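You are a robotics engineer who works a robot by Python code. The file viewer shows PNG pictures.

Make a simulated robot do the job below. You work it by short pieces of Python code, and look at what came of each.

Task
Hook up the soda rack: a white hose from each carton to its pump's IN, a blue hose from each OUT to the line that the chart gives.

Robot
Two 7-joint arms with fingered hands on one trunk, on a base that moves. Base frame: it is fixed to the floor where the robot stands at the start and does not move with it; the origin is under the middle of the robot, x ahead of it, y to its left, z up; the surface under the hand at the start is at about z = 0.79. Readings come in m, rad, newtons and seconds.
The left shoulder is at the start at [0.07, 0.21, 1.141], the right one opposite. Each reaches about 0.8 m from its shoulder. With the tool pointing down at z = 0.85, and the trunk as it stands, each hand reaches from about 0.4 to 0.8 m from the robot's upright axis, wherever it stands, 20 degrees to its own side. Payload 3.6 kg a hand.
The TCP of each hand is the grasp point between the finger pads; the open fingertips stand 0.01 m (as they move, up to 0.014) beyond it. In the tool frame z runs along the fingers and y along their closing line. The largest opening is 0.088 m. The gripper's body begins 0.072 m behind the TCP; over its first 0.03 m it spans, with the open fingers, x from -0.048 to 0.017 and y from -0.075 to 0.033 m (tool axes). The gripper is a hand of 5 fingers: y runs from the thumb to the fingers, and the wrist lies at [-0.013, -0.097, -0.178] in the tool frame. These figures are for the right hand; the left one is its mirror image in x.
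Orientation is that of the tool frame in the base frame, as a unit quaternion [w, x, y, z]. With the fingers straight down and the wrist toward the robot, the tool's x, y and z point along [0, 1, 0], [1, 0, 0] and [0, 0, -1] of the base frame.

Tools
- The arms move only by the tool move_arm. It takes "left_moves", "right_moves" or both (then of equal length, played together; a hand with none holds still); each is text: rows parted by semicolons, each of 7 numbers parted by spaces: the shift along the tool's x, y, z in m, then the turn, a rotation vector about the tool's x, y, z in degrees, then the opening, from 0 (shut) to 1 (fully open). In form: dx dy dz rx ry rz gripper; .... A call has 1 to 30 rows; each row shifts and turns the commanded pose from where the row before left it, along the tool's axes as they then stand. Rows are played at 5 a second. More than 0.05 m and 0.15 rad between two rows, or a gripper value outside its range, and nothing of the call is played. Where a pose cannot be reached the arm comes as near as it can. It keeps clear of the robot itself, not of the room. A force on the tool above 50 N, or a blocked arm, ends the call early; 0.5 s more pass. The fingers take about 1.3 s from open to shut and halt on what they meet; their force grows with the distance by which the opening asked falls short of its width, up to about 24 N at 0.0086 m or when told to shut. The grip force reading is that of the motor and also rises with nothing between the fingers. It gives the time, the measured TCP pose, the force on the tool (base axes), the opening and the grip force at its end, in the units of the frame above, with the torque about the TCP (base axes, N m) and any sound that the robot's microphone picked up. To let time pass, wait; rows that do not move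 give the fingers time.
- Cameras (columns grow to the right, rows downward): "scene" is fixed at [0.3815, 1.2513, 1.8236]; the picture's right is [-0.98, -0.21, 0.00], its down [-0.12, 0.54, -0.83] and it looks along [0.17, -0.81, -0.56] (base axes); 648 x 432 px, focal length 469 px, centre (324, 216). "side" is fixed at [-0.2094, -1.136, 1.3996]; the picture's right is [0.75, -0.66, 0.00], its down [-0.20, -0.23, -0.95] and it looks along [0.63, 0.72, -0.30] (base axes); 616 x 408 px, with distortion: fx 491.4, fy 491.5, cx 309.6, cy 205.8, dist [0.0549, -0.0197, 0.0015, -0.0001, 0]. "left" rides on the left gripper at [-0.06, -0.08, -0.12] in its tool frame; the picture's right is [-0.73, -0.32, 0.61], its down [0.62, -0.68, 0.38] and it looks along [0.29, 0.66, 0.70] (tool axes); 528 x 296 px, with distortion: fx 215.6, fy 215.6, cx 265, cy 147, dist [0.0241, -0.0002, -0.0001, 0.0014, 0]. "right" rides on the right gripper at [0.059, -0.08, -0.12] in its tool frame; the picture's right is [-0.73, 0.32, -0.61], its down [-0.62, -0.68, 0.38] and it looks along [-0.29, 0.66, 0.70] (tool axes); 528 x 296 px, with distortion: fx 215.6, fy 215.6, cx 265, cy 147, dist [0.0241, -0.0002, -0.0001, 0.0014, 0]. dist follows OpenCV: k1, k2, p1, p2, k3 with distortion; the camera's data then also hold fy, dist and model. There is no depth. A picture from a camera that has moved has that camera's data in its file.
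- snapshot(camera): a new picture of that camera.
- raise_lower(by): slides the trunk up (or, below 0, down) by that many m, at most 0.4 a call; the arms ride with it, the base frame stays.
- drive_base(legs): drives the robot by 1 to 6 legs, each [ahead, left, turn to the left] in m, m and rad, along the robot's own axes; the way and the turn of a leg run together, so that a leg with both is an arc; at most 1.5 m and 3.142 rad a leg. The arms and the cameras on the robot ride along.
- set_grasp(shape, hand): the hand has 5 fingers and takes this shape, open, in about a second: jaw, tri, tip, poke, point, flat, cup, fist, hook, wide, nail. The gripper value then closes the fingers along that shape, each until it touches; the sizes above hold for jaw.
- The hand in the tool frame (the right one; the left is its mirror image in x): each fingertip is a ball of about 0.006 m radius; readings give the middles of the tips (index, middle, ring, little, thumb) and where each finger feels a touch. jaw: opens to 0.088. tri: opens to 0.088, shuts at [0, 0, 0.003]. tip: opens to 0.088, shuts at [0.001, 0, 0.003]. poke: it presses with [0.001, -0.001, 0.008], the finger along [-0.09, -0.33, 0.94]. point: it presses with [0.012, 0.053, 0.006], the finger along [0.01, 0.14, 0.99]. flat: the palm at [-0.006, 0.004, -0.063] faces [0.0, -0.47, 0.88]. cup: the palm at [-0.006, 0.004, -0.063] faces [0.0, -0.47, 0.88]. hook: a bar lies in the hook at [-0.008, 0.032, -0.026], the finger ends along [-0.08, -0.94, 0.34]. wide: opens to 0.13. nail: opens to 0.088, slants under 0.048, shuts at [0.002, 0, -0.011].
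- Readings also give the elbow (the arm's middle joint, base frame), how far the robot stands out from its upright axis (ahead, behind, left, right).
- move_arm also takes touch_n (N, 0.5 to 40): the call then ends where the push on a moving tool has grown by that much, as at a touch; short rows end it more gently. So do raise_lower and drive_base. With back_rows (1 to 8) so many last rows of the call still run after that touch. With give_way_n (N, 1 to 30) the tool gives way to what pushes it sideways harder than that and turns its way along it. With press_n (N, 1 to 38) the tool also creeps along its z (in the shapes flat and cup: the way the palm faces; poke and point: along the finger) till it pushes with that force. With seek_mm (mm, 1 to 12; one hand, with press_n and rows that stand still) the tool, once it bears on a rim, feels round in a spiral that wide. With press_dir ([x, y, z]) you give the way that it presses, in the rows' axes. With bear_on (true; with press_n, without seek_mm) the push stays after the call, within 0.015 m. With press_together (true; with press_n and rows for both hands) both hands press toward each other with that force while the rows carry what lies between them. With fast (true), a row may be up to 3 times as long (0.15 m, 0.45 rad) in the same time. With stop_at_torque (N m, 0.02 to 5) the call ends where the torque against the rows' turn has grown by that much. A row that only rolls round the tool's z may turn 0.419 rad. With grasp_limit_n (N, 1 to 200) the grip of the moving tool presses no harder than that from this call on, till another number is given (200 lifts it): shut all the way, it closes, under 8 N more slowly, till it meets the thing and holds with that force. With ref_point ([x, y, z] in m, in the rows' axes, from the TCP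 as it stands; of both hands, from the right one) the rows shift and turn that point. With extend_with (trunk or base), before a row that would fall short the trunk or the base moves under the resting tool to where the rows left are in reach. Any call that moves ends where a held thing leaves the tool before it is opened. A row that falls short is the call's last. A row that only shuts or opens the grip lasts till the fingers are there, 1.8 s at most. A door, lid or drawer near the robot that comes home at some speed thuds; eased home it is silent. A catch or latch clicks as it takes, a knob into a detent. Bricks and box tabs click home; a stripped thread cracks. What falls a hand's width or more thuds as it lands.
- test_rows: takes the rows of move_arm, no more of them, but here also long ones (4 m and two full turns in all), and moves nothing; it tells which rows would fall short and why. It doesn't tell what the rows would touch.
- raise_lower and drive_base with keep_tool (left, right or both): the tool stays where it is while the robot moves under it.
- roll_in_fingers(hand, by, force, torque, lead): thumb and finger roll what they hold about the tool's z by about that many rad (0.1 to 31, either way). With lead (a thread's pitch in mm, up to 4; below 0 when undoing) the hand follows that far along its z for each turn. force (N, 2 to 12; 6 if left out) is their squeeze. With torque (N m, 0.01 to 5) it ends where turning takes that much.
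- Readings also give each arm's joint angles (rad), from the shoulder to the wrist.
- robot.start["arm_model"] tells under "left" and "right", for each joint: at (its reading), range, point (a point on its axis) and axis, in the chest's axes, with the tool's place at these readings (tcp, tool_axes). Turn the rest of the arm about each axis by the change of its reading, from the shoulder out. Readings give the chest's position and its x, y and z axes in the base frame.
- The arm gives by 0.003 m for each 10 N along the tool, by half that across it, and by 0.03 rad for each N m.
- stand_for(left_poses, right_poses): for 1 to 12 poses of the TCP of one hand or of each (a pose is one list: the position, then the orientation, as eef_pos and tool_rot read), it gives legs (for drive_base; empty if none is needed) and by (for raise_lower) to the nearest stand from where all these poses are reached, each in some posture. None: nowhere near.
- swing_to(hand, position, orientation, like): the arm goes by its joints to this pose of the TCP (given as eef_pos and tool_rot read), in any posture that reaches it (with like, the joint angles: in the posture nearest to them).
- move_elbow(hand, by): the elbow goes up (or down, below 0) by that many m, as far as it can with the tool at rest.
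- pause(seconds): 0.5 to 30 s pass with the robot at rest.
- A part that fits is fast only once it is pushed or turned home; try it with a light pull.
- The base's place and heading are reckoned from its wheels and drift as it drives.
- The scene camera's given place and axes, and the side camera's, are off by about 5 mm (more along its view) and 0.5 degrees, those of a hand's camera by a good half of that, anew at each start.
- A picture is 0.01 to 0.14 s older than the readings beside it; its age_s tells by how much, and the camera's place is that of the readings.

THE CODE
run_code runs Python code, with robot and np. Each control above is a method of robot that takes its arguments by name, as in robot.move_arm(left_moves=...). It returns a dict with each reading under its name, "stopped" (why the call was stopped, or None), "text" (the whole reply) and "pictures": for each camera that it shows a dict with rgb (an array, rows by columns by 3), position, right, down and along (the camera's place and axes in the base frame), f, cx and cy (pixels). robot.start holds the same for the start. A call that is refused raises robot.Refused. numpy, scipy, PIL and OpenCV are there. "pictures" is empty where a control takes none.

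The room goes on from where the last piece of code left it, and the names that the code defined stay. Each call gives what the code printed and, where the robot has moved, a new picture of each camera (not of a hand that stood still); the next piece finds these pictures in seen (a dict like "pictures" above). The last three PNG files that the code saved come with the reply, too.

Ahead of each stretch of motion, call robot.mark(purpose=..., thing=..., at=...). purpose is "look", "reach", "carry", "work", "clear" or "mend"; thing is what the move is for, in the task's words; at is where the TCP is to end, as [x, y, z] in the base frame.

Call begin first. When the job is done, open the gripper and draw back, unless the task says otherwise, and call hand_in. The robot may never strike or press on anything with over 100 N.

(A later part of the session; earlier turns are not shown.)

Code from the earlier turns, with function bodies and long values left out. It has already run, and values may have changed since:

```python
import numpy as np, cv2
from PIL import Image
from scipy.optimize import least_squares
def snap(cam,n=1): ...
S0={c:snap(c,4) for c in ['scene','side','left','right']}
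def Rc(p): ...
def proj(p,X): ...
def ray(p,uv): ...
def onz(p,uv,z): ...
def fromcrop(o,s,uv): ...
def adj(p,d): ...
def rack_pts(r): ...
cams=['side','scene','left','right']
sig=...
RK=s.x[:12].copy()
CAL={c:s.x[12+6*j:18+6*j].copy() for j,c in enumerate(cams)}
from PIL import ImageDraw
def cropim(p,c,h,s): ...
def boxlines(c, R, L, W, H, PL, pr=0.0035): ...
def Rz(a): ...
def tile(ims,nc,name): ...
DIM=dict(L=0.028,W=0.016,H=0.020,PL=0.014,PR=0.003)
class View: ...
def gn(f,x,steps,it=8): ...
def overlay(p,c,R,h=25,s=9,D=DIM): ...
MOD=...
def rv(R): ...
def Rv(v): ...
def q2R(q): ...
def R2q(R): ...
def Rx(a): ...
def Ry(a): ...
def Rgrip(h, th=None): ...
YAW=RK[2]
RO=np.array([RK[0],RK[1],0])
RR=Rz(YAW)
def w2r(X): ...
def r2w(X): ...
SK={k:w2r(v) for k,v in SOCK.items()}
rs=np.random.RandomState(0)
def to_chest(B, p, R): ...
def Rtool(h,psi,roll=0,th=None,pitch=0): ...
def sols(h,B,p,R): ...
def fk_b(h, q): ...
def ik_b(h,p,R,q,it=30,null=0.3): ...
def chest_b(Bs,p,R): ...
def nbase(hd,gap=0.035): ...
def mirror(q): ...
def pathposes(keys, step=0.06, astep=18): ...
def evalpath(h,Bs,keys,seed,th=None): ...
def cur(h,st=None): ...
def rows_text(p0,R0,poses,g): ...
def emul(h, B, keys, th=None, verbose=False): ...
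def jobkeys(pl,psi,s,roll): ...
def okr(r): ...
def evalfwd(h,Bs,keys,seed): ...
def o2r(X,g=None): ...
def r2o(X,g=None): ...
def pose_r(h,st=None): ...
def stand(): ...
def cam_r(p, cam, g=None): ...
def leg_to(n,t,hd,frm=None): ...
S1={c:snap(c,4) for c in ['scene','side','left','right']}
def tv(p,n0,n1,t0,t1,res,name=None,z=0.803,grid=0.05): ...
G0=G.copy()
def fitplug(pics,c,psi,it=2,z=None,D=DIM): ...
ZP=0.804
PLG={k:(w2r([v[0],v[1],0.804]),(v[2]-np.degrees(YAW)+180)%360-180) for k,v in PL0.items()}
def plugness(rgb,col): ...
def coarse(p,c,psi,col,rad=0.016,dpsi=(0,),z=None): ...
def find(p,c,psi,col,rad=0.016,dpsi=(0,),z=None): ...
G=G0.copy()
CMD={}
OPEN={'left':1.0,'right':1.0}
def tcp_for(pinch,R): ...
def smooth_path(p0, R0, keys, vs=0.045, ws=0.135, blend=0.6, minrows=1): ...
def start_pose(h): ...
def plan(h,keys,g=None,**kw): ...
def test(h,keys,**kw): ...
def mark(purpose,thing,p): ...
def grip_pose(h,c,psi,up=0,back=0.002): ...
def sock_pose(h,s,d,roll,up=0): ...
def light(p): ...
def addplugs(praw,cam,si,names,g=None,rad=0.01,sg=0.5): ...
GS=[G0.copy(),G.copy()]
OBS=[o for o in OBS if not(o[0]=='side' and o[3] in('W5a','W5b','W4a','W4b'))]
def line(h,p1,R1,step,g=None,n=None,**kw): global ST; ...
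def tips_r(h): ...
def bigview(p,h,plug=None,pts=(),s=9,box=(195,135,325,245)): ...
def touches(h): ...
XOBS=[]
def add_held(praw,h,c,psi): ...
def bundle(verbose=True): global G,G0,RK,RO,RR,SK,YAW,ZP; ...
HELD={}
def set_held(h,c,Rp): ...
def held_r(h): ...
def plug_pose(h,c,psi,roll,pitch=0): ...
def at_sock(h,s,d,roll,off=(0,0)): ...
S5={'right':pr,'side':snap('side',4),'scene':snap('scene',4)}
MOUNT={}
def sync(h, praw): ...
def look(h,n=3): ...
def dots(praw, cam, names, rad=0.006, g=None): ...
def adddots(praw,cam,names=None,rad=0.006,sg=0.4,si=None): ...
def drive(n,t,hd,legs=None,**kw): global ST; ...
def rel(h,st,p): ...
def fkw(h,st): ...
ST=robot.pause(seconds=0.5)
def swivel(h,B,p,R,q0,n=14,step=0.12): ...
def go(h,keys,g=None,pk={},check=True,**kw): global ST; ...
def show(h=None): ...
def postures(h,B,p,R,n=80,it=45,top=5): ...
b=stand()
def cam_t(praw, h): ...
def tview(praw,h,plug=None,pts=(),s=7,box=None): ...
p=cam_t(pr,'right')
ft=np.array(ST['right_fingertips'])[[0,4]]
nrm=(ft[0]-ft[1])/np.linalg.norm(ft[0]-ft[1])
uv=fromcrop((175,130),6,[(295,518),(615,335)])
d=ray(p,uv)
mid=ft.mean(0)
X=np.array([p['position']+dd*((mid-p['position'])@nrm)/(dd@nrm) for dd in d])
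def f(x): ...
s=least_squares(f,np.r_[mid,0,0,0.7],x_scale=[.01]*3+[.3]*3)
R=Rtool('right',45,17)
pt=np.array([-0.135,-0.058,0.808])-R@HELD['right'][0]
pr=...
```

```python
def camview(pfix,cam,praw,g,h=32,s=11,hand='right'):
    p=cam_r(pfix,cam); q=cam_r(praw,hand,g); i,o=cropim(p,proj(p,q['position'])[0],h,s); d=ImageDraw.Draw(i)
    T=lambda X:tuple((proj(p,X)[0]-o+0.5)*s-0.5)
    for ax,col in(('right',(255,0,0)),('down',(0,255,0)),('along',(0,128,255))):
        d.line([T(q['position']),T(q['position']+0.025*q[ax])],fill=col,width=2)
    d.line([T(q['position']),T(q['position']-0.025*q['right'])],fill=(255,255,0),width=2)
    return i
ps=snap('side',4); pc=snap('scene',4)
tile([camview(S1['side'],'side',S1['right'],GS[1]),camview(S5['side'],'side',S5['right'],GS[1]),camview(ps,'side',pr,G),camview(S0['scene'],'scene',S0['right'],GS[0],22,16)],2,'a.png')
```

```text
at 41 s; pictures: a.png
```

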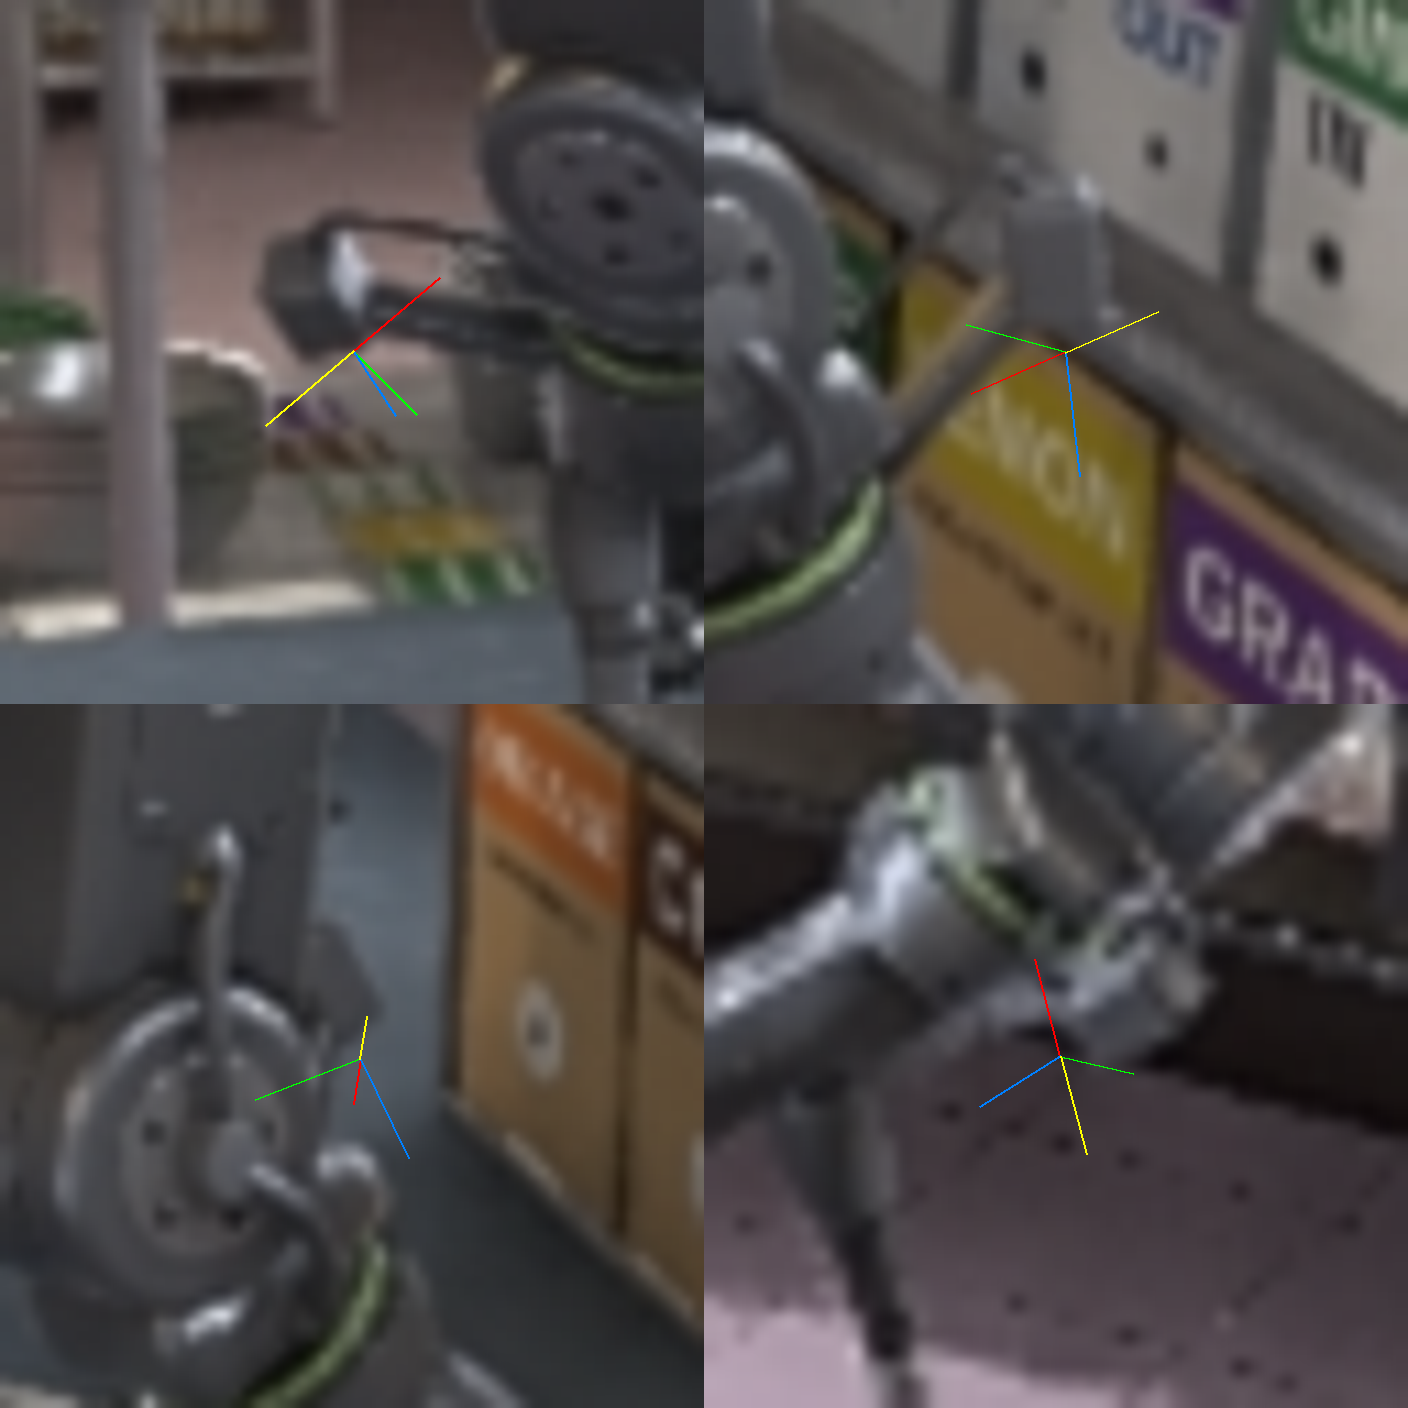

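```python
pt,R=start_pose('right')
line('right',pt+[0,0,-0.004],R,0.002,g=0.0)
line('right',pt+[0,0,-0.004],R,0.002,g=0.38,n=2,grasp_limit_n=200)
TH=np.radians(25)
ok=go('right',[(pt+[0,0,0.025],R),(np.array([-0.135,-0.062,0.872]),Rtool('right',72,8))],pk=dict(vs=0.025))
if ok:
    ST=robot.set_grasp(shape='tri',hand='right'); OPEN['right']=1.0; print(ST['right_fingertips'])
```

```text
right p [-0.1311 -0.0612  0.8057] F [ 0.4 -0.4 -0.4] w 0.0049 gf 4.3 q [-0.88  2.06 -0.86  2.05  2.8   0.84  1.4 ] t 41.5
   tips [[0.9, 9.9, 4.0], [-8.3, -13.1, 2.1]] touch [[-0.8, 6.2, 4.0], [-7.1, -9.0, 2.6]]
right p [-0.1312 -0.0619  0.8067] F [0.2 1.3 3.3] w 0.034 gf 0.1 q [-0.88  2.07 -0.86  2.05  2.8   0.84  1.41] t 43.3
   tips [[0.6, 21.5, 3.0], [-0.8, -24.0, 2.7]] touch [[-4.4, 23.4, 8.3]]
go 7 rows; off mm [-1.7  0.6 -0.2] deg [0.21 0.04 0.24]
right p [-0.1367 -0.0614  0.8718] F [-0.1  1.1  0.2] w 0.0331 gf 0.0 q [-0.78  2.29 -1.12  2.14  2.43  0.89  1.26] t 45.4
[[0.0057, 0.048, 0.0028], [-0.0067, 0.046, 0.0029], [-0.0213, -0.0061, -0.0469], [-0.031, -0.0067, -0.051], [0.0003, -0.0496, 0.0006]]
at 46 s; pictures: scene, right, side
```

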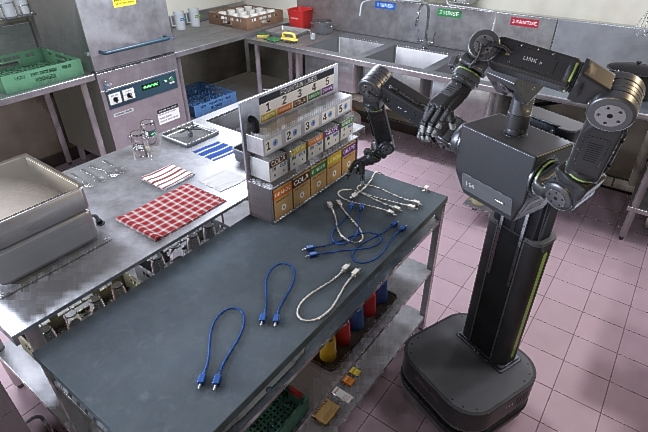

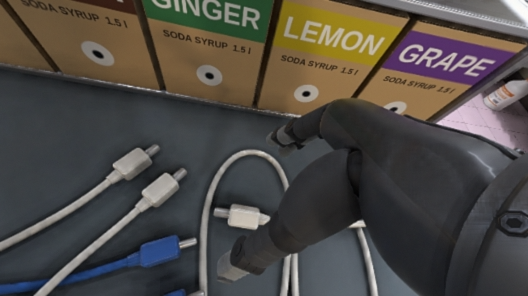

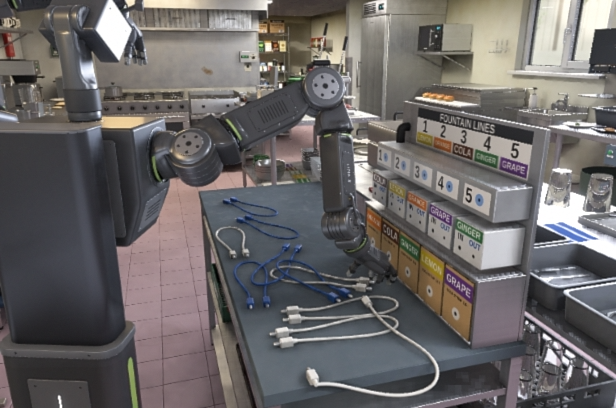

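```python
def look(h,n=3):
    # picture whose pose is the best blend of reading, camera data and command; the command is set to it
    praw=snap(h,n); Rb=Rc(praw).T@MOUNT[h][1].T; pb=praw['position']-Rb@MOUNT[h][0]; pa,Ra=cur(h)
    if ST.get('fused_'+h): pt,R=pa,Ra
    else:
        pt=(pa+pb)/2; R=Ra@Rv(rv(Ra.T@Rb)/2)
        if h in CMD and np.linalg.norm(CMD[h][0]-pt)<0.004:
            pt=0.6*pt+0.4*CMD[h][0]; R=R@Rv(0.25*rv(R.T@CMD[h][1]))
        ST['fused_'+h]=True; ST[h+'_eef_pos']=pt.tolist(); ST[h+'_tool_rot']=R2q(R); CMD[h]=(pt,R)
    praw['position']=pt+R@MOUNT[h][0]; praw['right'],praw['down'],praw['along']=(R@MOUNT[h][1]).T
    return praw
def bundle(verbose=True):
    global RK,RO,YAW,RR,SK,G,ZP,G0
    pn=sorted({o[3] for o in OBS if o[3] not in SK}); ns=len(GS)
    groups={}
    for o in OBS: groups.setdefault((o[0],o[1],tuple(o[2]['position']),tuple(o[2]['along'])),[]).append(o)
    gl=[(g[0][0],g[0][1],g[0][2],[o[3] for o in g],np.array([o[4] for o in g]),np.array([o[5] for o in g])) for g in groups.values()]
    def unpack(v):
        rk=v[:12];cal={c:v[12+6*j:18+6*j] for j,c in enumerate(cams)};zp=v[36];gs=[np.r_[rk[:3],0]]+[np.r_[v[37+3*i:40+3*i],0] for i in range(ns-1)]
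        pl=v[37+3*(ns-1):].reshape(-1,2); D=rack_pts(np.r_[0,0,0,rk[3:]]); D.update({k:np.r_[pl[i],zp] for i,k in enumerate(pn)}); return rk,cal,zp,gs,D
    v0=np.r_[RK,np.concatenate([CAL[c] for c in cams]),ZP,np.concatenate([g[:3] for g in GS[1:]]),np.concatenate([PLG[k][0][:2] for k in pn])]
    rk,cal,zp,gs,D=unpack(v0); Ws=[]
    for cam,si,p,ks,uv,sg in gl:
        C=np.diag(np.repeat(sg,2)**2)
        if cam in('left','right'):
            X=r2o([D[k] for k in ks],gs[si]); q=adj(p,cal[cam]); u0=proj(q,X).ravel()
            J=np.stack([proj(adj(q,np.eye(6)[i]*(0.001 if i<3 else 0.0015)),X).ravel()-u0 for i in range(6)],1); C=C+J@J.T
        Ws.append(np.linalg.inv(np.linalg.cholesky(C)))
    def f(v,each=False):
        rk,cal,zp,gs,D=unpack(v)
        out=[W@(proj(adj(p,cal[cam]),r2o([D[k] for k in ks],gs[si]))-uv).ravel() for (cam,si,p,ks,uv,sg),W in zip(gl,Ws)]
        if each: return out
        out+=[W@(proj(adj(p,cal[cam]),X)[0]-uv) for cam,p,X,uv,W in XOBS]+[np.array([(zp-0.798)/0.0007])]
        out+=[cal[c]/np.array(sig[c]) for c in cams]+[(gs[i][:3]-GS[i][:3])/[0.02,0.02,0.02] for i in range(1,ns)]
        return np.concatenate(out)
    s=least_squares(f,v0,x_scale=0.01,loss='soft_l1',f_scale=1.5,max_nfev=10); rk,cal,zp,gs,D=unpack(s.x)
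    RK=rk.copy();RO=np.r_[rk[:2],0];YAW=rk[2];RR=Rz(YAW);CAL.update(cal);ZP=zp;GS[:]=[g.copy() for g in gs];G=GS[-1].copy();G0=GS[0].copy()
    SK={k:D[k] for k in SK}
    for k in pn: PLG[k]=(D[k],PLG[k][1])
    if verbose:
        sd=np.sqrt(np.diag(np.linalg.pinv(s.jac.T@s.jac)))
        print('rack',rk[3:],'ZP',round(zp,4),'G',G[:3],sd[34+3*(ns-1):37+3*(ns-1)])
        for j,c in enumerate(cams[2:]): print(c,cal[c],sd[24+6*j:30+6*j])
        print('rms',[round(float(np.sqrt(np.mean(r**2))),1) for r in f(s.x,True)][-8:])
# finger marks are now tied to the tool frame
def tpic(h): 
    q=light(S0[h]); q['position']=MOUNT[h][0].copy(); q['right'],q['down'],q['along']=MOUNT[h][1].T; return q
XOBS[:]=[('right',tpic('right'),np.array([-0.0003,0.02,0.0033]),fromcrop((195,135),9,(650,312)),np.eye(2)/1.0),
         ('right',tpic('right'),np.array([0.0003,-0.0211,0.0031]),fromcrop((195,135),9,(462,738)),np.eye(2)/2.0)]
pr=look('right'); adddots(pr,'right',['C1','C2','C3','C4'],rad=0.008); bundle()
addplugs(pr,'right',len(GS)-1,['W4a','W4b','B1a'],rad=0.006); bundle()
p=cam_r(pr,'right'); c,psi,e,s=find(p,(-0.135,-0.06),72,'W',0.015,dpsi=(-20,-10,0,10,20)); print(c,psi,e,s)
overlay(p,c,Rz(np.radians(psi)),40,9).save('a.png')
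```

```text
{'C2': ([-0.3, 0.9], 1.8), 'C3': ([0.1, 0.9], 1.7), 'C4': ([0.7, 0.9], 2.0)}
rack [ 0.1121  0.8373  0.983   1.0989  0.0133  0.0287  0.0251  0.     -0.0049] ZP 0.7981 G [ 0.7625 -0.4236 -0.4417] [0.0014 0.0013 0.0051]
left [ 0.0014  0.0017 -0.003   0.0032 -0.0088 -0.0007] [0.0023 0.0024 0.0023 0.0034 0.0034 0.0026]
right [-0.0005 -0.0006  0.0059  0.0036  0.002  -0.0046] [0.0006 0.0007 0.001  0.0021 0.0022 0.0022]
rms [0.3, 0.3, 0.3, 0.5, 0.4, 0.5, 0.5, 0.1]
rack [ 0.1121  0.8372  0.983   1.099   0.0132  0.0286  0.0251 -0.0001 -0.0049] ZP 0.7981 G [ 0.7624 -0.4237 -0.4405] [0.0014 0.0013 0.0042]
left [ 0.0016  0.0015 -0.0032  0.0034 -0.0085 -0.0007] [0.0023 0.0024 0.0023 0.0034 0.0034 0.0026]
right [-0.0006 -0.0006  0.0059  0.0036  0.0017 -0.0047] [0.0006 0.0007 0.001  0.0021 0.0022 0.0022]
rms [0.2, 0.3, 0.3, 0.5, 0.4, 0.5, 0.5, 0.2]
[-0.1386 -0.0569  0.7981] 85.52732180162168 19.356294519939894 0.96930754
at 46 s; pictures: a.png
```

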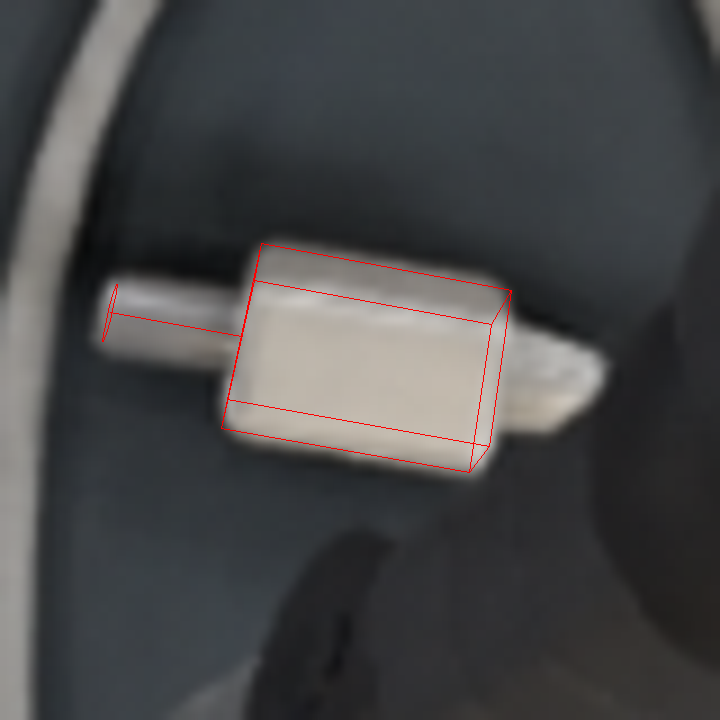

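```python
ZT=0.791
def Rplug(psi,roll=0,pitch=0): return Rz(np.radians(psi))@Ry(np.radians(pitch))@Rx(np.radians(roll))
def zrest(R): return ZT+np.abs(R[2])@[DIM['L']/2,DIM['W']/2,DIM['H']/2]
def fitroll(pics,c,psi,rolls=(0,30,60,90,120,150),pitch=False,verbose=True):
    # first picture leads; the others may shift a little
    res=[]
    for r0 in rolls:
        R=Rplug(psi,r0); d=c-pics[0]['position']; c0=pics[0]['position']+d*(zrest(R)-pics[0]['position'][2])/d[2]
        x=np.r_[c0[:2],psi,r0,0]
        vs=[View(p,c,Rplug(psi,0),pad=4 if i==0 else 2) for i,p in enumerate(pics)]
        def pose(x): R=Rplug(x[2],x[3],x[4] if pitch else 0); return np.r_[x[:2],zrest(R)],R
        x,e=gn(lambda x:np.r_[np.concatenate([v.res(*pose(x)) for v in vs]),x[4]*5],x,[5e-4,5e-4,2,5,3])
        res.append((e,x,pose(x)))
    res.sort(key=lambda a:a[0])
    if verbose:
        for e,x,_ in res[:3]: print('  fit',round(e,1),x.round(4))
    e,x,(c,R)=res[0]; return c,x[2],x[3],x[4],R
ps=cam_r(snap('side',4),'side')
c1,psi1,roll1,pit1,R1=fitroll([p],c,psi,pitch=True)
tile([overlay(p,c1,R1,40,8),overlay(ps,c1,R1,16,20)],2,'a.png')
```

```text
fit 11.5 [ -0.1389  -0.0566  87.5668 149.1002  -5.0191]
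  fit 13.6 [-0.1391 -0.0566 87.71   54.8276 -5.4109]
  fit 13.7 [-0.1391 -0.0566 87.4458 54.6529 -4.754 ]
at 46 s; pictures: a.png
```

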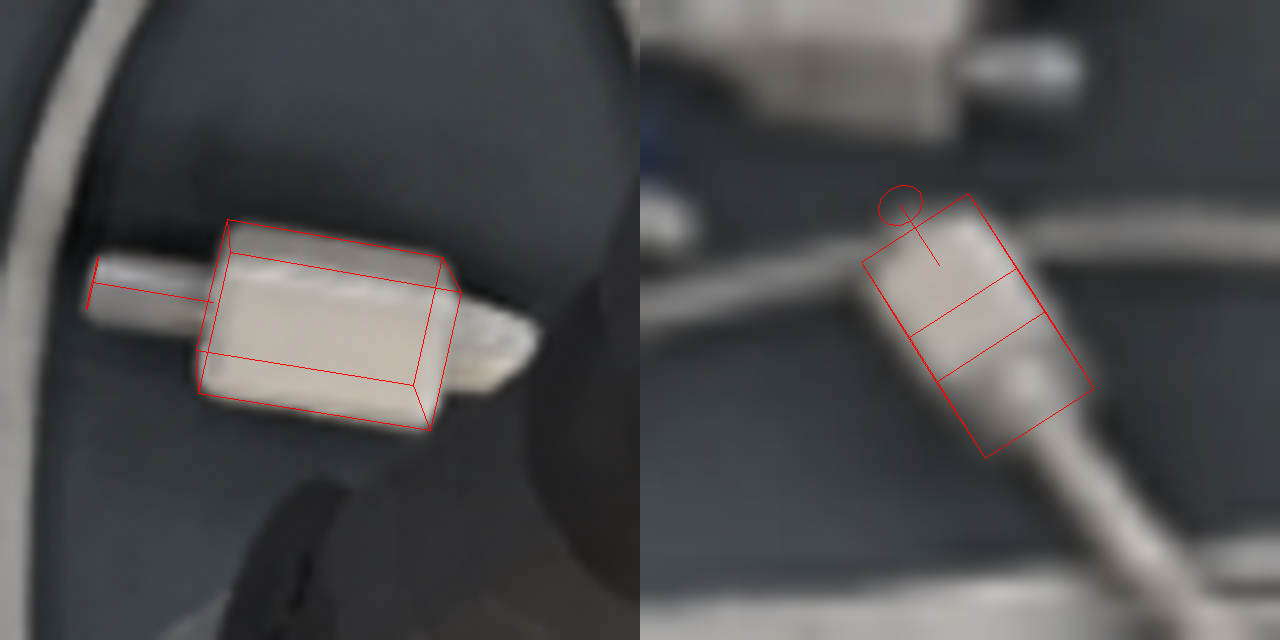

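```python
PIN=np.array([0,0,0.003])
def grip_pose(h,c,psi,up=0,back=0.003,roll=0):
    # roll is the plug's own sense: about the pin
    R=Rplug(psi,roll)@Rgrip(h); return tcp_for(np.array(c)+Rz(np.radians(psi))@[-back,0,0]+[0,0,up],R),R
c=c1.copy(); psi=87.0
for roll in(-15,-10,-5):
    keys=[grip_pose('right',c,psi,0.035,roll=roll),grip_pose('right',c,psi,0.006,roll=roll)]
    t=test('right',keys+[grip_pose('right',c,psi,-0.003,roll=roll),grip_pose('right',c,psi,0.05,roll=0),sock_pose('right','C4',0.05,35,0.01),sock_pose('right','C4',0,35)]); print(roll,t[:120])
    if 'every' in t: break
if 'every' in t:
    mark('reach','white hose',keys[-1][0])
    if go('right',keys,g=0.33,pk=dict(vs=0.014)):
        line('right',*grip_pose('right',c,psi,-0.004,roll=roll),0.0012,touch_n=2.5); print(tips_r('right'),ST['right_fingertips'])
        pr=look('right'); pt,R=pose_r('right'); tview(pr,'right',(R.T@(c-pt),R.T@R1)).save('a.png')
```

```text
-15 every row is in reach
go 7 rows; off mm [-0.3 -2.8 -0.4] deg [-0.29 -0.13  0.21]
right p [-0.1402 -0.0636  0.8105] F [ 0.1 -0.2  1.2] w 0.0261 gf 0.1 q [-0.67  1.84 -1.04  2.02  2.53  1.28  0.49] t 48.4
right p [-0.1395 -0.0634  0.8058] F [ 0.6 -0.1  1.4] w 0.0284 gf 0.0 q [-0.67  1.82 -1.04  2.    2.52  1.28  0.48] t 50.4
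   tips [[6.6, 19.9, 3.7], [0.5, -21.2, 2.0]] touch [[-3.8, -23.2, 9.4]]
  EXTRA: ["stopped in row 7 (right hand): the force on the tool changed by as much as was asked; the commanded pose now lies on the row's line, as far along as the tool got"]
[[-0.1198 -0.0568  0.8104]
 [-0.1189 -0.0702  0.805 ]
 [-0.1561 -0.1006  0.836 ]
 [-0.1583 -0.1126  0.8368]
 [-0.1595 -0.0611  0.7987]] [[0.0066, 0.0199, 0.0037], [-0.0079, 0.02, 0.0032], [-0.0207, -0.0064, -0.0458], [-0.0312, -0.0077, -0.052], [0.0005, -0.0212, 0.002]]
at 50 s; pictures: scene, right, side, a.png
```

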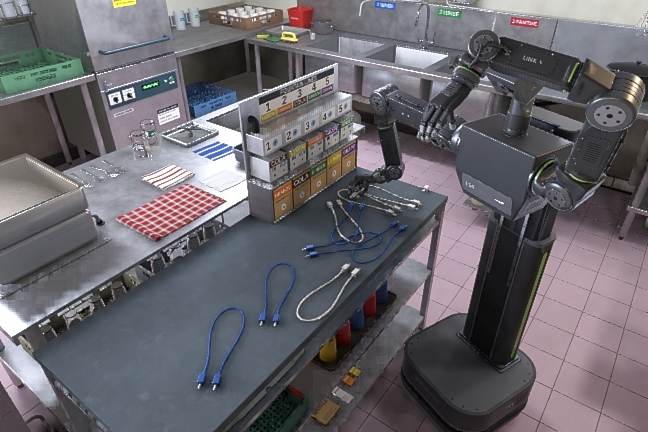

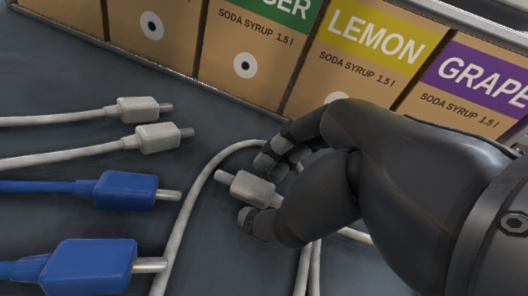

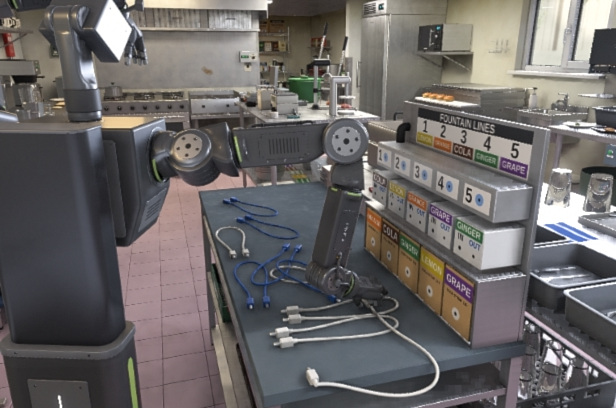

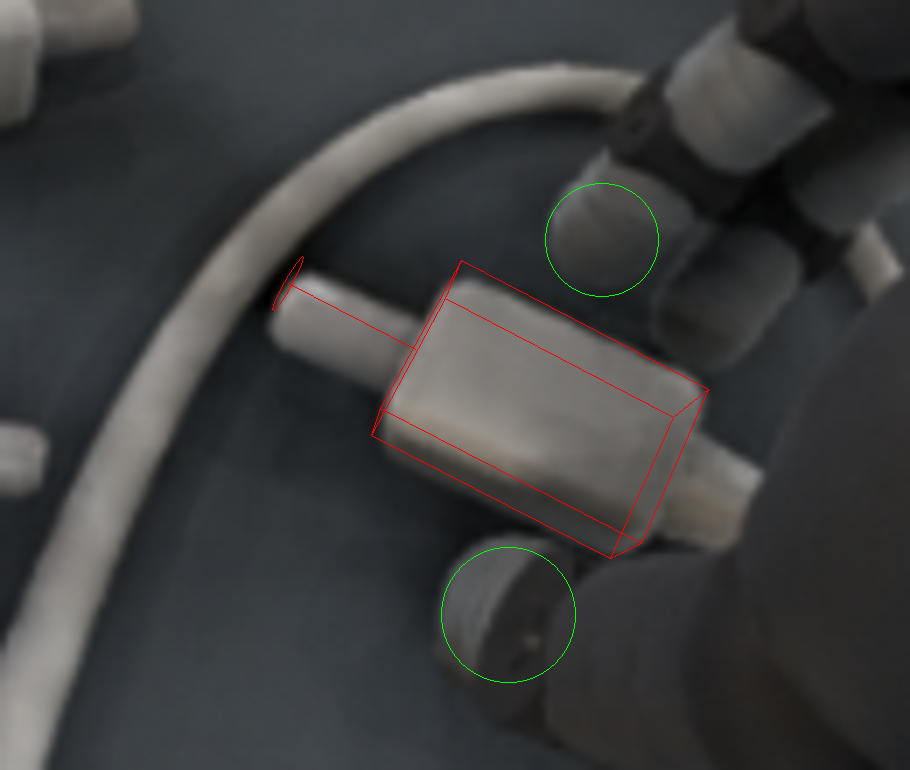

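```python
pt,R=start_pose('right')
line('right',pt,R,0.01,g=0.0,n=2,grasp_limit_n=18)
print(ST['right_fingertips'])
pr=look('right'); tview(pr,'right').save('a.png')
```

```text
right p [-0.1397 -0.0635  0.8055] F [-0.3  0.2  0.6] w 0.0125 gf 18.0 q [-0.67  1.82 -1.03  2.    2.52  1.28  0.48] t 51.8
   tips [[7.3, 11.2, 3.1], [0.8, -12.6, 2.5]] touch [[7.1, 7.0, 3.2], [-7.0, 7.3, 2.6], [1.7, -10.0, 1.6]]
[[0.0073, 0.0112, 0.0031], [-0.0067, 0.0105, 0.0028], [-0.021, -0.0065, -0.0492], [-0.0306, -0.007, -0.0543], [0.0008, -0.0126, 0.0025]]
at 52 s; pictures: scene, right, side, a.png
```

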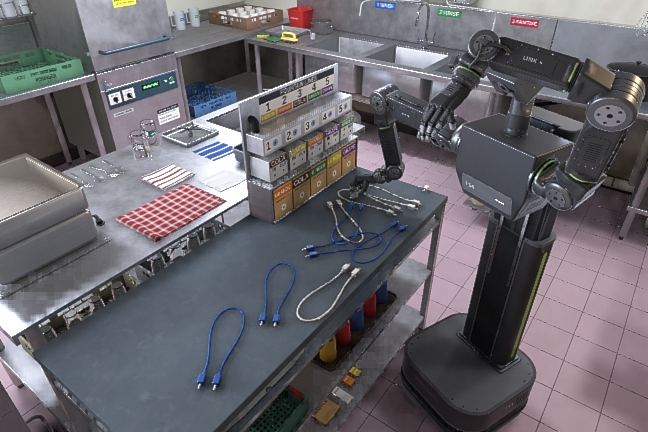

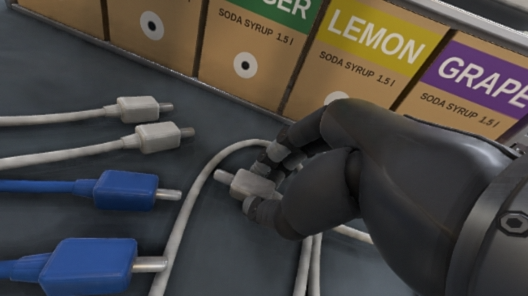

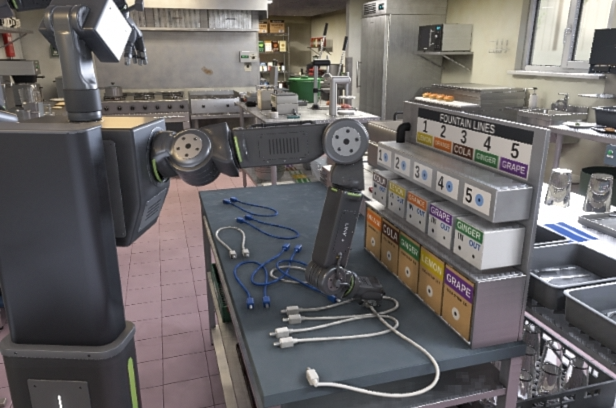

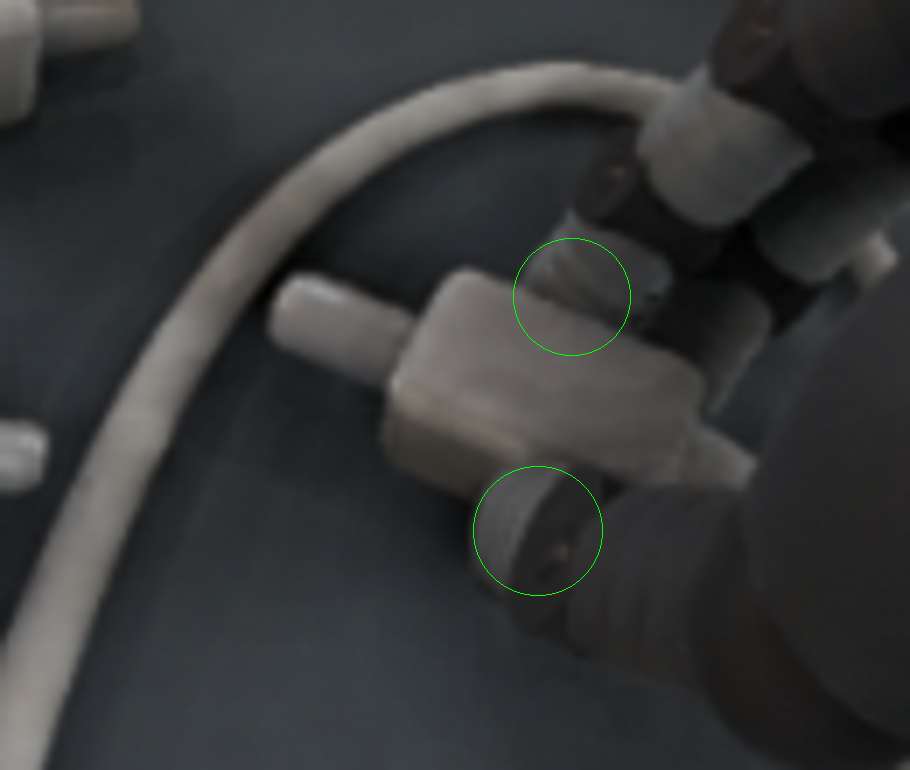

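```python
DIM.update(L=0.0265,W=0.016,H=0.014,PL=0.0143,PR=0.0033)
def fit_held(praw,h,c0,R0,sv=0.0008,sp=2.0,verbose=True,it=2):
    p=cam_t(praw,h); ft=np.array(ST[h+'_fingertips']); Hh,Ww=praw['rgb'].shape[:2]
    ex=np.zeros((Hh,Ww),np.uint8)
    for k in np.linspace(0,1,8):
        X=ft[4]+k*np.array([0,-0.012,-0.02]); u=proj(p,X)[0]; r=(0.0078+0.002*k)*p['f']/((X-p['position'])@p['along']); cv2.circle(ex,(int(round(u[0])),int(round(u[1]))),int(r),1,-1)
    for X in ft[:2]:   # what shows of the fingers behind the plug
        u=proj(p,X+[0,0.002,-0.003])[0]; cv2.circle(ex,(int(round(u[0])),int(round(u[1]))),8,1,-1)
    a=proj(p,[c0-R0[:,0]*0.006,c0]); d=a[1]-a[0]; yy,xx=np.mgrid[:Hh,:Ww]; ex[((xx-a[0,0])*d[0]+(yy-a[0,1])*d[1])<0]=1
    fm=(ft[0]+ft[1])/2; mid=(fm+ft[4])/2; fd=ft[0]-ft[1]; N=Rgrip(h).T
    def pose(x): return c0+R0@x[:3],R0@Rv(np.radians(x[3:]))
    def f(x):
        c,R=pose(x)
        return np.r_[v.res(c,R)/45,(c-mid)@R[:,1]/0.0005,np.degrees(R[:,1]@fd/0.014)/3.0,np.degrees(R[:,1]@N[:,2])/5,x[2]/sv,x[4]/sp]
    x=np.zeros(6)
    for k in range(it):
        v=View(p,*pose(x),pad=4,excl=ex>0); x,e=gn(f,x,[4e-4]*3+[4,2,2],10)
    c,R=pose(x); HELD[h]=(c,R); tip=c+R[:,0]*(DIM['L']/2+DIM['PL'])
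    if verbose: print('held: centre',(N.T@(c-PIN)*1000).round(1),'tip',(N.T@(tip-PIN)*1000).round(1),'roll/pitch/yaw',np.degrees(rv(N.T@R)).round(1),'change',np.r_[x[:3]*1000,x[3:]].round(1),'e',round(e*45,1))
    return c,R
def held_from_table(praw,h,c,z=None):
    pt,R=pose_r(h); N=Rgrip(h).T; Rp=R@N; ft=np.array(ST[h+'_fingertips']); mid=((ft[0]+ft[1])/2+ft[4])/2
    c=np.array(c,float); c[2]=zrest(Rp) if z is None else z; ct=R.T@(c-pt); ct[1]=mid[1]
    return fit_held(praw,h,ct,N)
held_from_table(pr,'right',c); tview(pr,'right',HELD['right']).save('a.png')
```

```text
held: centre [ 5.4  0.4 -0.8] tip [32.9 -0.1 -1.6] roll/pitch/yaw [-7.3  1.6 -1. ] change [ 0.2 -0.5  1.3 -7.3  1.6 -1. ] e 14.6
at 52 s; pictures: a.png
```

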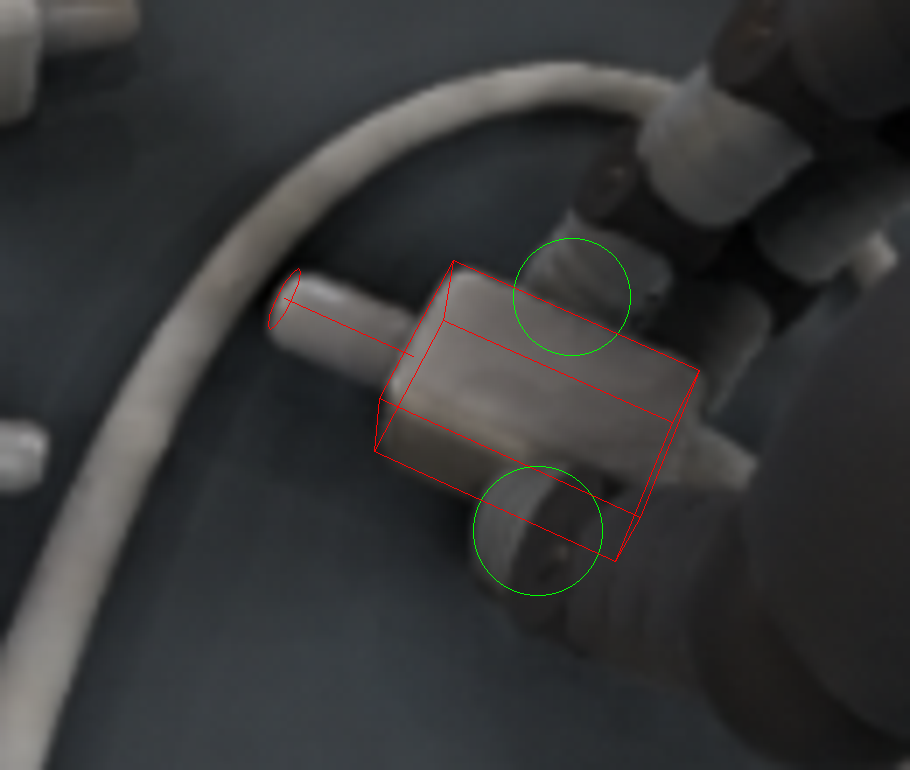

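```python
c,_=held_r('right')
for roll in(28,35,20,42):
    keys=[plug_pose('right',c+[0,0,0.04],80,-10),plug_pose('right',[-0.10,-0.095,0.86],30,roll*0.7),at_sock('right','C4',0.04,roll)]
    t=test('right',keys+[at_sock('right','C4',-0.004,roll)]); print(roll,t[:100])
    if 'every' in t: break
if 'every' in t:
    mark('carry','white hose',at_sock('right','C4',0,roll)[0]); go('right',keys,pk=dict(vs=0.03,ws=0.125))
    pr=look('right'); D=adddots(pr,'right',['C3','C4','C5','I4','O4','I3','O3'],rad=0.005)
    fit_held(pr,'right',*HELD['right']); pt,R=pose_r('right')
    tview(pr,'right',HELD['right'],[R.T@(SK['C4']-pt)],box=(150,115,305,230)).save('a.png')
```

```text
28 every row is in reach
go 16 rows; off mm [-1.1 -1.2  1.5] deg [ 0.14 -0.04  0.11]
right p [-0.0611 -0.1157  0.8412] F [ 0.4 -0.1  0.5] w 0.0108 gf 17.7 q [-0.45  2.08 -1.18  1.8   2.6   0.18  2.22] t 55.4
   tips [[6.1, 9.8, 2.6], [-0.2, -12.7, 2.7]] touch [[6.8, 6.8, 3.7], [-7.6, 7.4, 2.7], [0.6, -9.9, 2.3]]
{'C4': ([0.0, -2.6], 1.2), 'C5': ([-1.8, -2.9], 1.3)}
held: centre [ 4.8  1.6 -0.6] tip [32.3  2.4 -1.4] roll/pitch/yaw [-1.3  1.7  1.8] change [-0.6  1.1  0.4  6.  -0.   2.8] e 10.1
at 56 s; pictures: scene, right, side, a.png
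```

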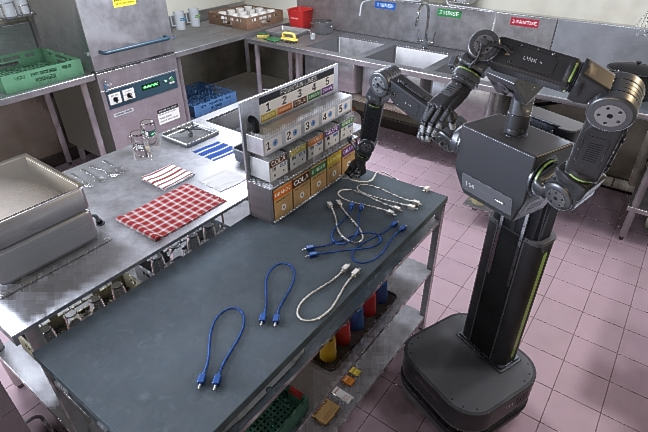

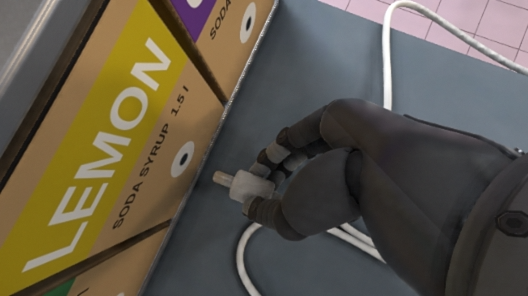

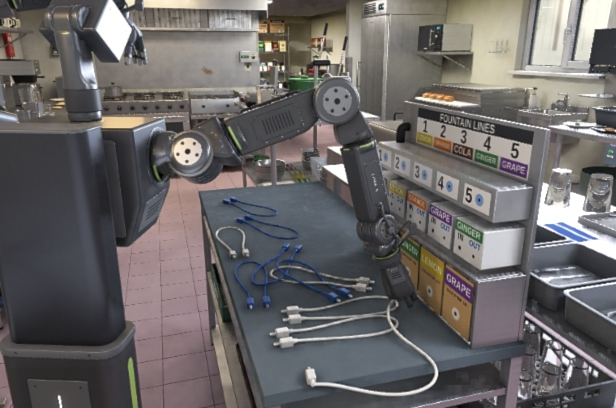

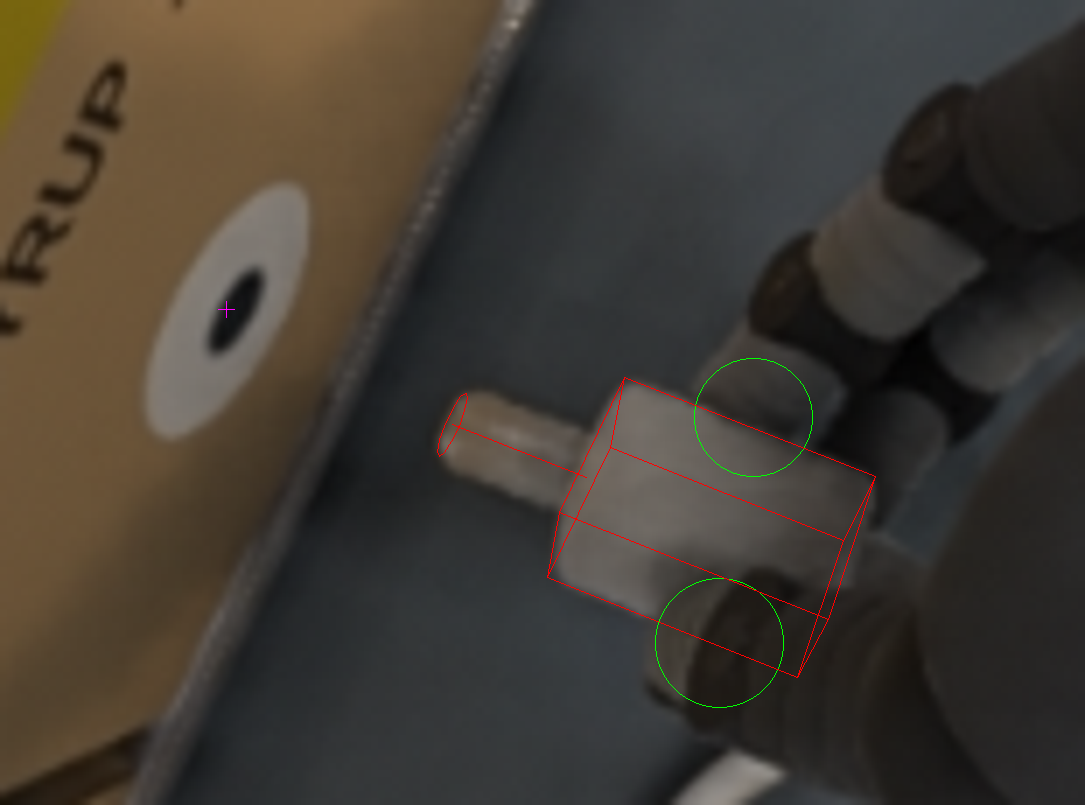

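```python
def seen_socket(praw,h,s,D):
    # the hole's ray, met at the socket's known height
    p=cam_r(praw,h); X=onz(p,[D[s][0]],SK[s][2])[0]; print('socket seen - model mm',((X-SK[s])*1000).round(1)); return X
def aim(h,X,d,roll,off=(0,0)): return plug_pose(h,np.array(X)+[-DIM['L']/2-d,off[0],off[1]],0,roll)
def rows(h,poses,g=None,**kw):
    global ST
    p0,R0=start_pose(h); g=OPEN[h] if g is None else g
    ST=robot.move_arm(**{h+'_moves':rows_text(p0,R0,poses,g)},**kw); OPEN[h]=g[-1] if np.ndim(g) else g; CMD[h]=(r2o(poses[-1][0]),Rz(G[2])@poses[-1][1])
    if ST['stopped'] or 'short' in ST['text']: CMD.pop(h)
    show(h)
def lerp(a,b,n): w=rv(a[1].T@b[1]); return [(a[0]+(b[0]-a[0])*k/n,a[1]@Rv(w*k/n)) for k in range(1,n+1)]
def roll_now(h):
    _,Rp=held_r(h); return np.degrees(np.arctan2(Rp[2,1],Rp[2,2]))*(1 if h=='right' else -1)
def gap(h,X):
    c,Rp=held_r(h); f=c+Rp[:,0]*DIM['L']/2; print('body front - socket mm',((f-X)*1000).round(1),'axis',Rp[:,0].round(3)); return f-X
def push_in(h,X,touch=9,off=(0,0),over=0.003):
    roll=roll_now(h); a=start_pose(h); b=aim(h,X,0.0195,roll,off); e=aim(h,X,-over,roll,off)
    n=max(1,int(np.ceil(np.linalg.norm(b[0]-a[0])/0.005)))
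    rows(h,lerp(a,b,n)+lerp(b,e,int(np.ceil((0.0195+over)/0.0018))),touch_n=touch); return gap(h,X)
X=seen_socket(pr,'right','C4',D)
mark('work','white hose',aim('right',X,0,roll_now('right'))[0])
push_in('right',X)
pr=look('right'); pt,R=pose_r('right'); tview(pr,'right',HELD['right'],[R.T@(X-pt)]).save('a.png')
```

```text
socket seen - model mm [-1.  -0.2  0. ]
right p [-0.0262 -0.1158  0.8383] F [-4.3  0.3  0.4] w 0.0106 gf 18.2 q [-0.44  2.04 -1.13  1.63  2.48 -0.    2.37] t 60.0
   tips [[6.1, 9.8, 2.6], [-0.2, -12.7, 2.7]] touch [[6.3, 7.0, 2.9], [-7.1, 7.3, 3.8], [1.1, -9.8, 2.2]]
  EXTRA: ["stopped in row 18 (right hand): the force on the tool changed by as much as was asked; the commanded pose now lies on the row's line, as far along as the tool got"]
body front - socket mm [-5.8 -0.5 -0.7] axis [ 1.    -0.003 -0.002]
at 60 s; pictures: scene, right, side, a.png
```

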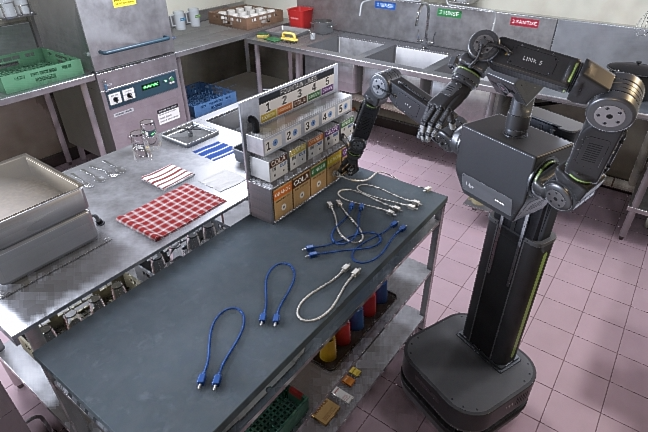

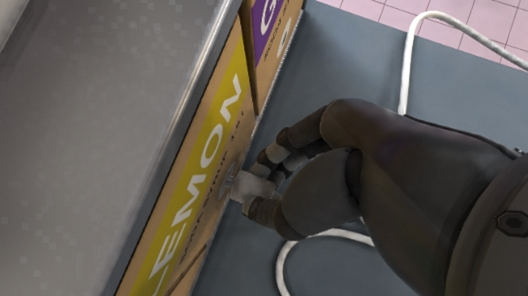

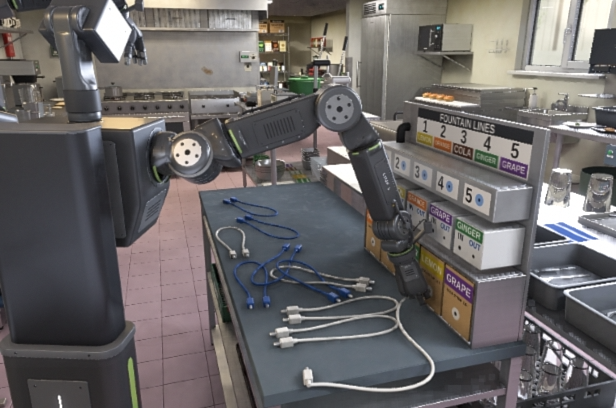

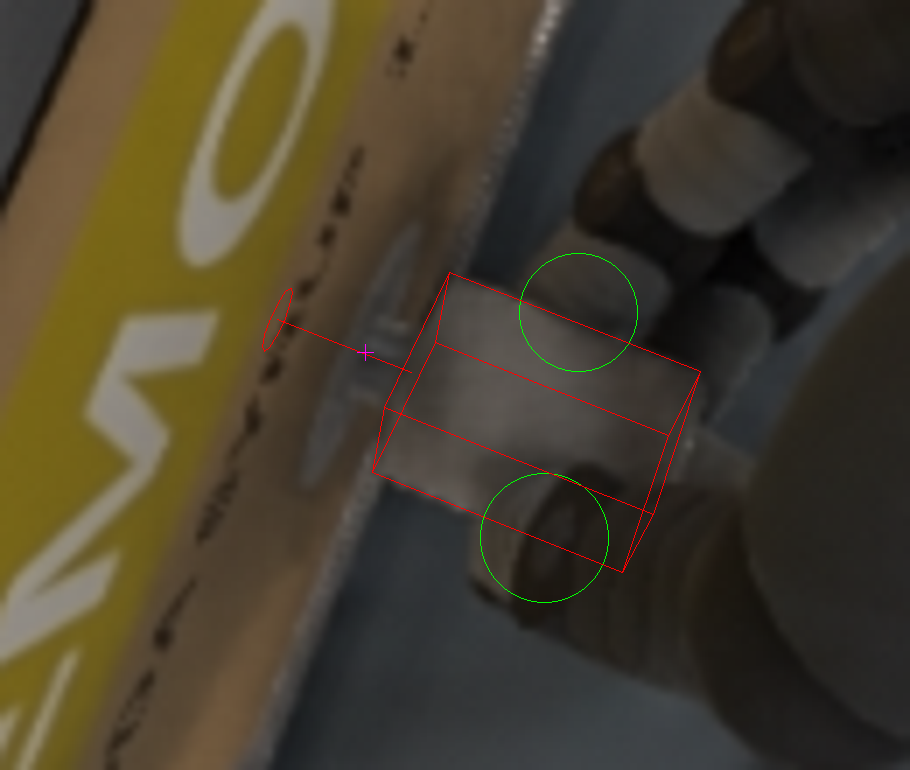

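```python
a=start_pose('right'); rows('right',lerp(a,(a[0]+[0.012,0,0],a[1]),9),touch_n=14); gap('right',X)
pr=look('right'); pt,R=pose_r('right'); tview(pr,'right',HELD['right'],[R.T@(X-pt)]).save('a.png')
```

```text
right p [-0.0193 -0.116   0.8398] F [-15.5  -0.8   1. ] w 0.0108 gf 18.0 q [-0.4   2.01 -1.13  1.59  2.47 -0.04  2.35] t 62.1
   tips [[6.1, 9.8, 2.6], [-1.1, -13.4, 2.0]] touch [[7.0, 7.4, 2.3], [-7.9, 6.1, 2.7], [-1.4, -10.2, 2.7]]
  EXTRA: ['heard: snap']
body front - socket mm [ 1.2 -0.8  0.7] axis [ 1.    -0.005 -0.003]
at 62 s; pictures: scene, right, side, a.png
```

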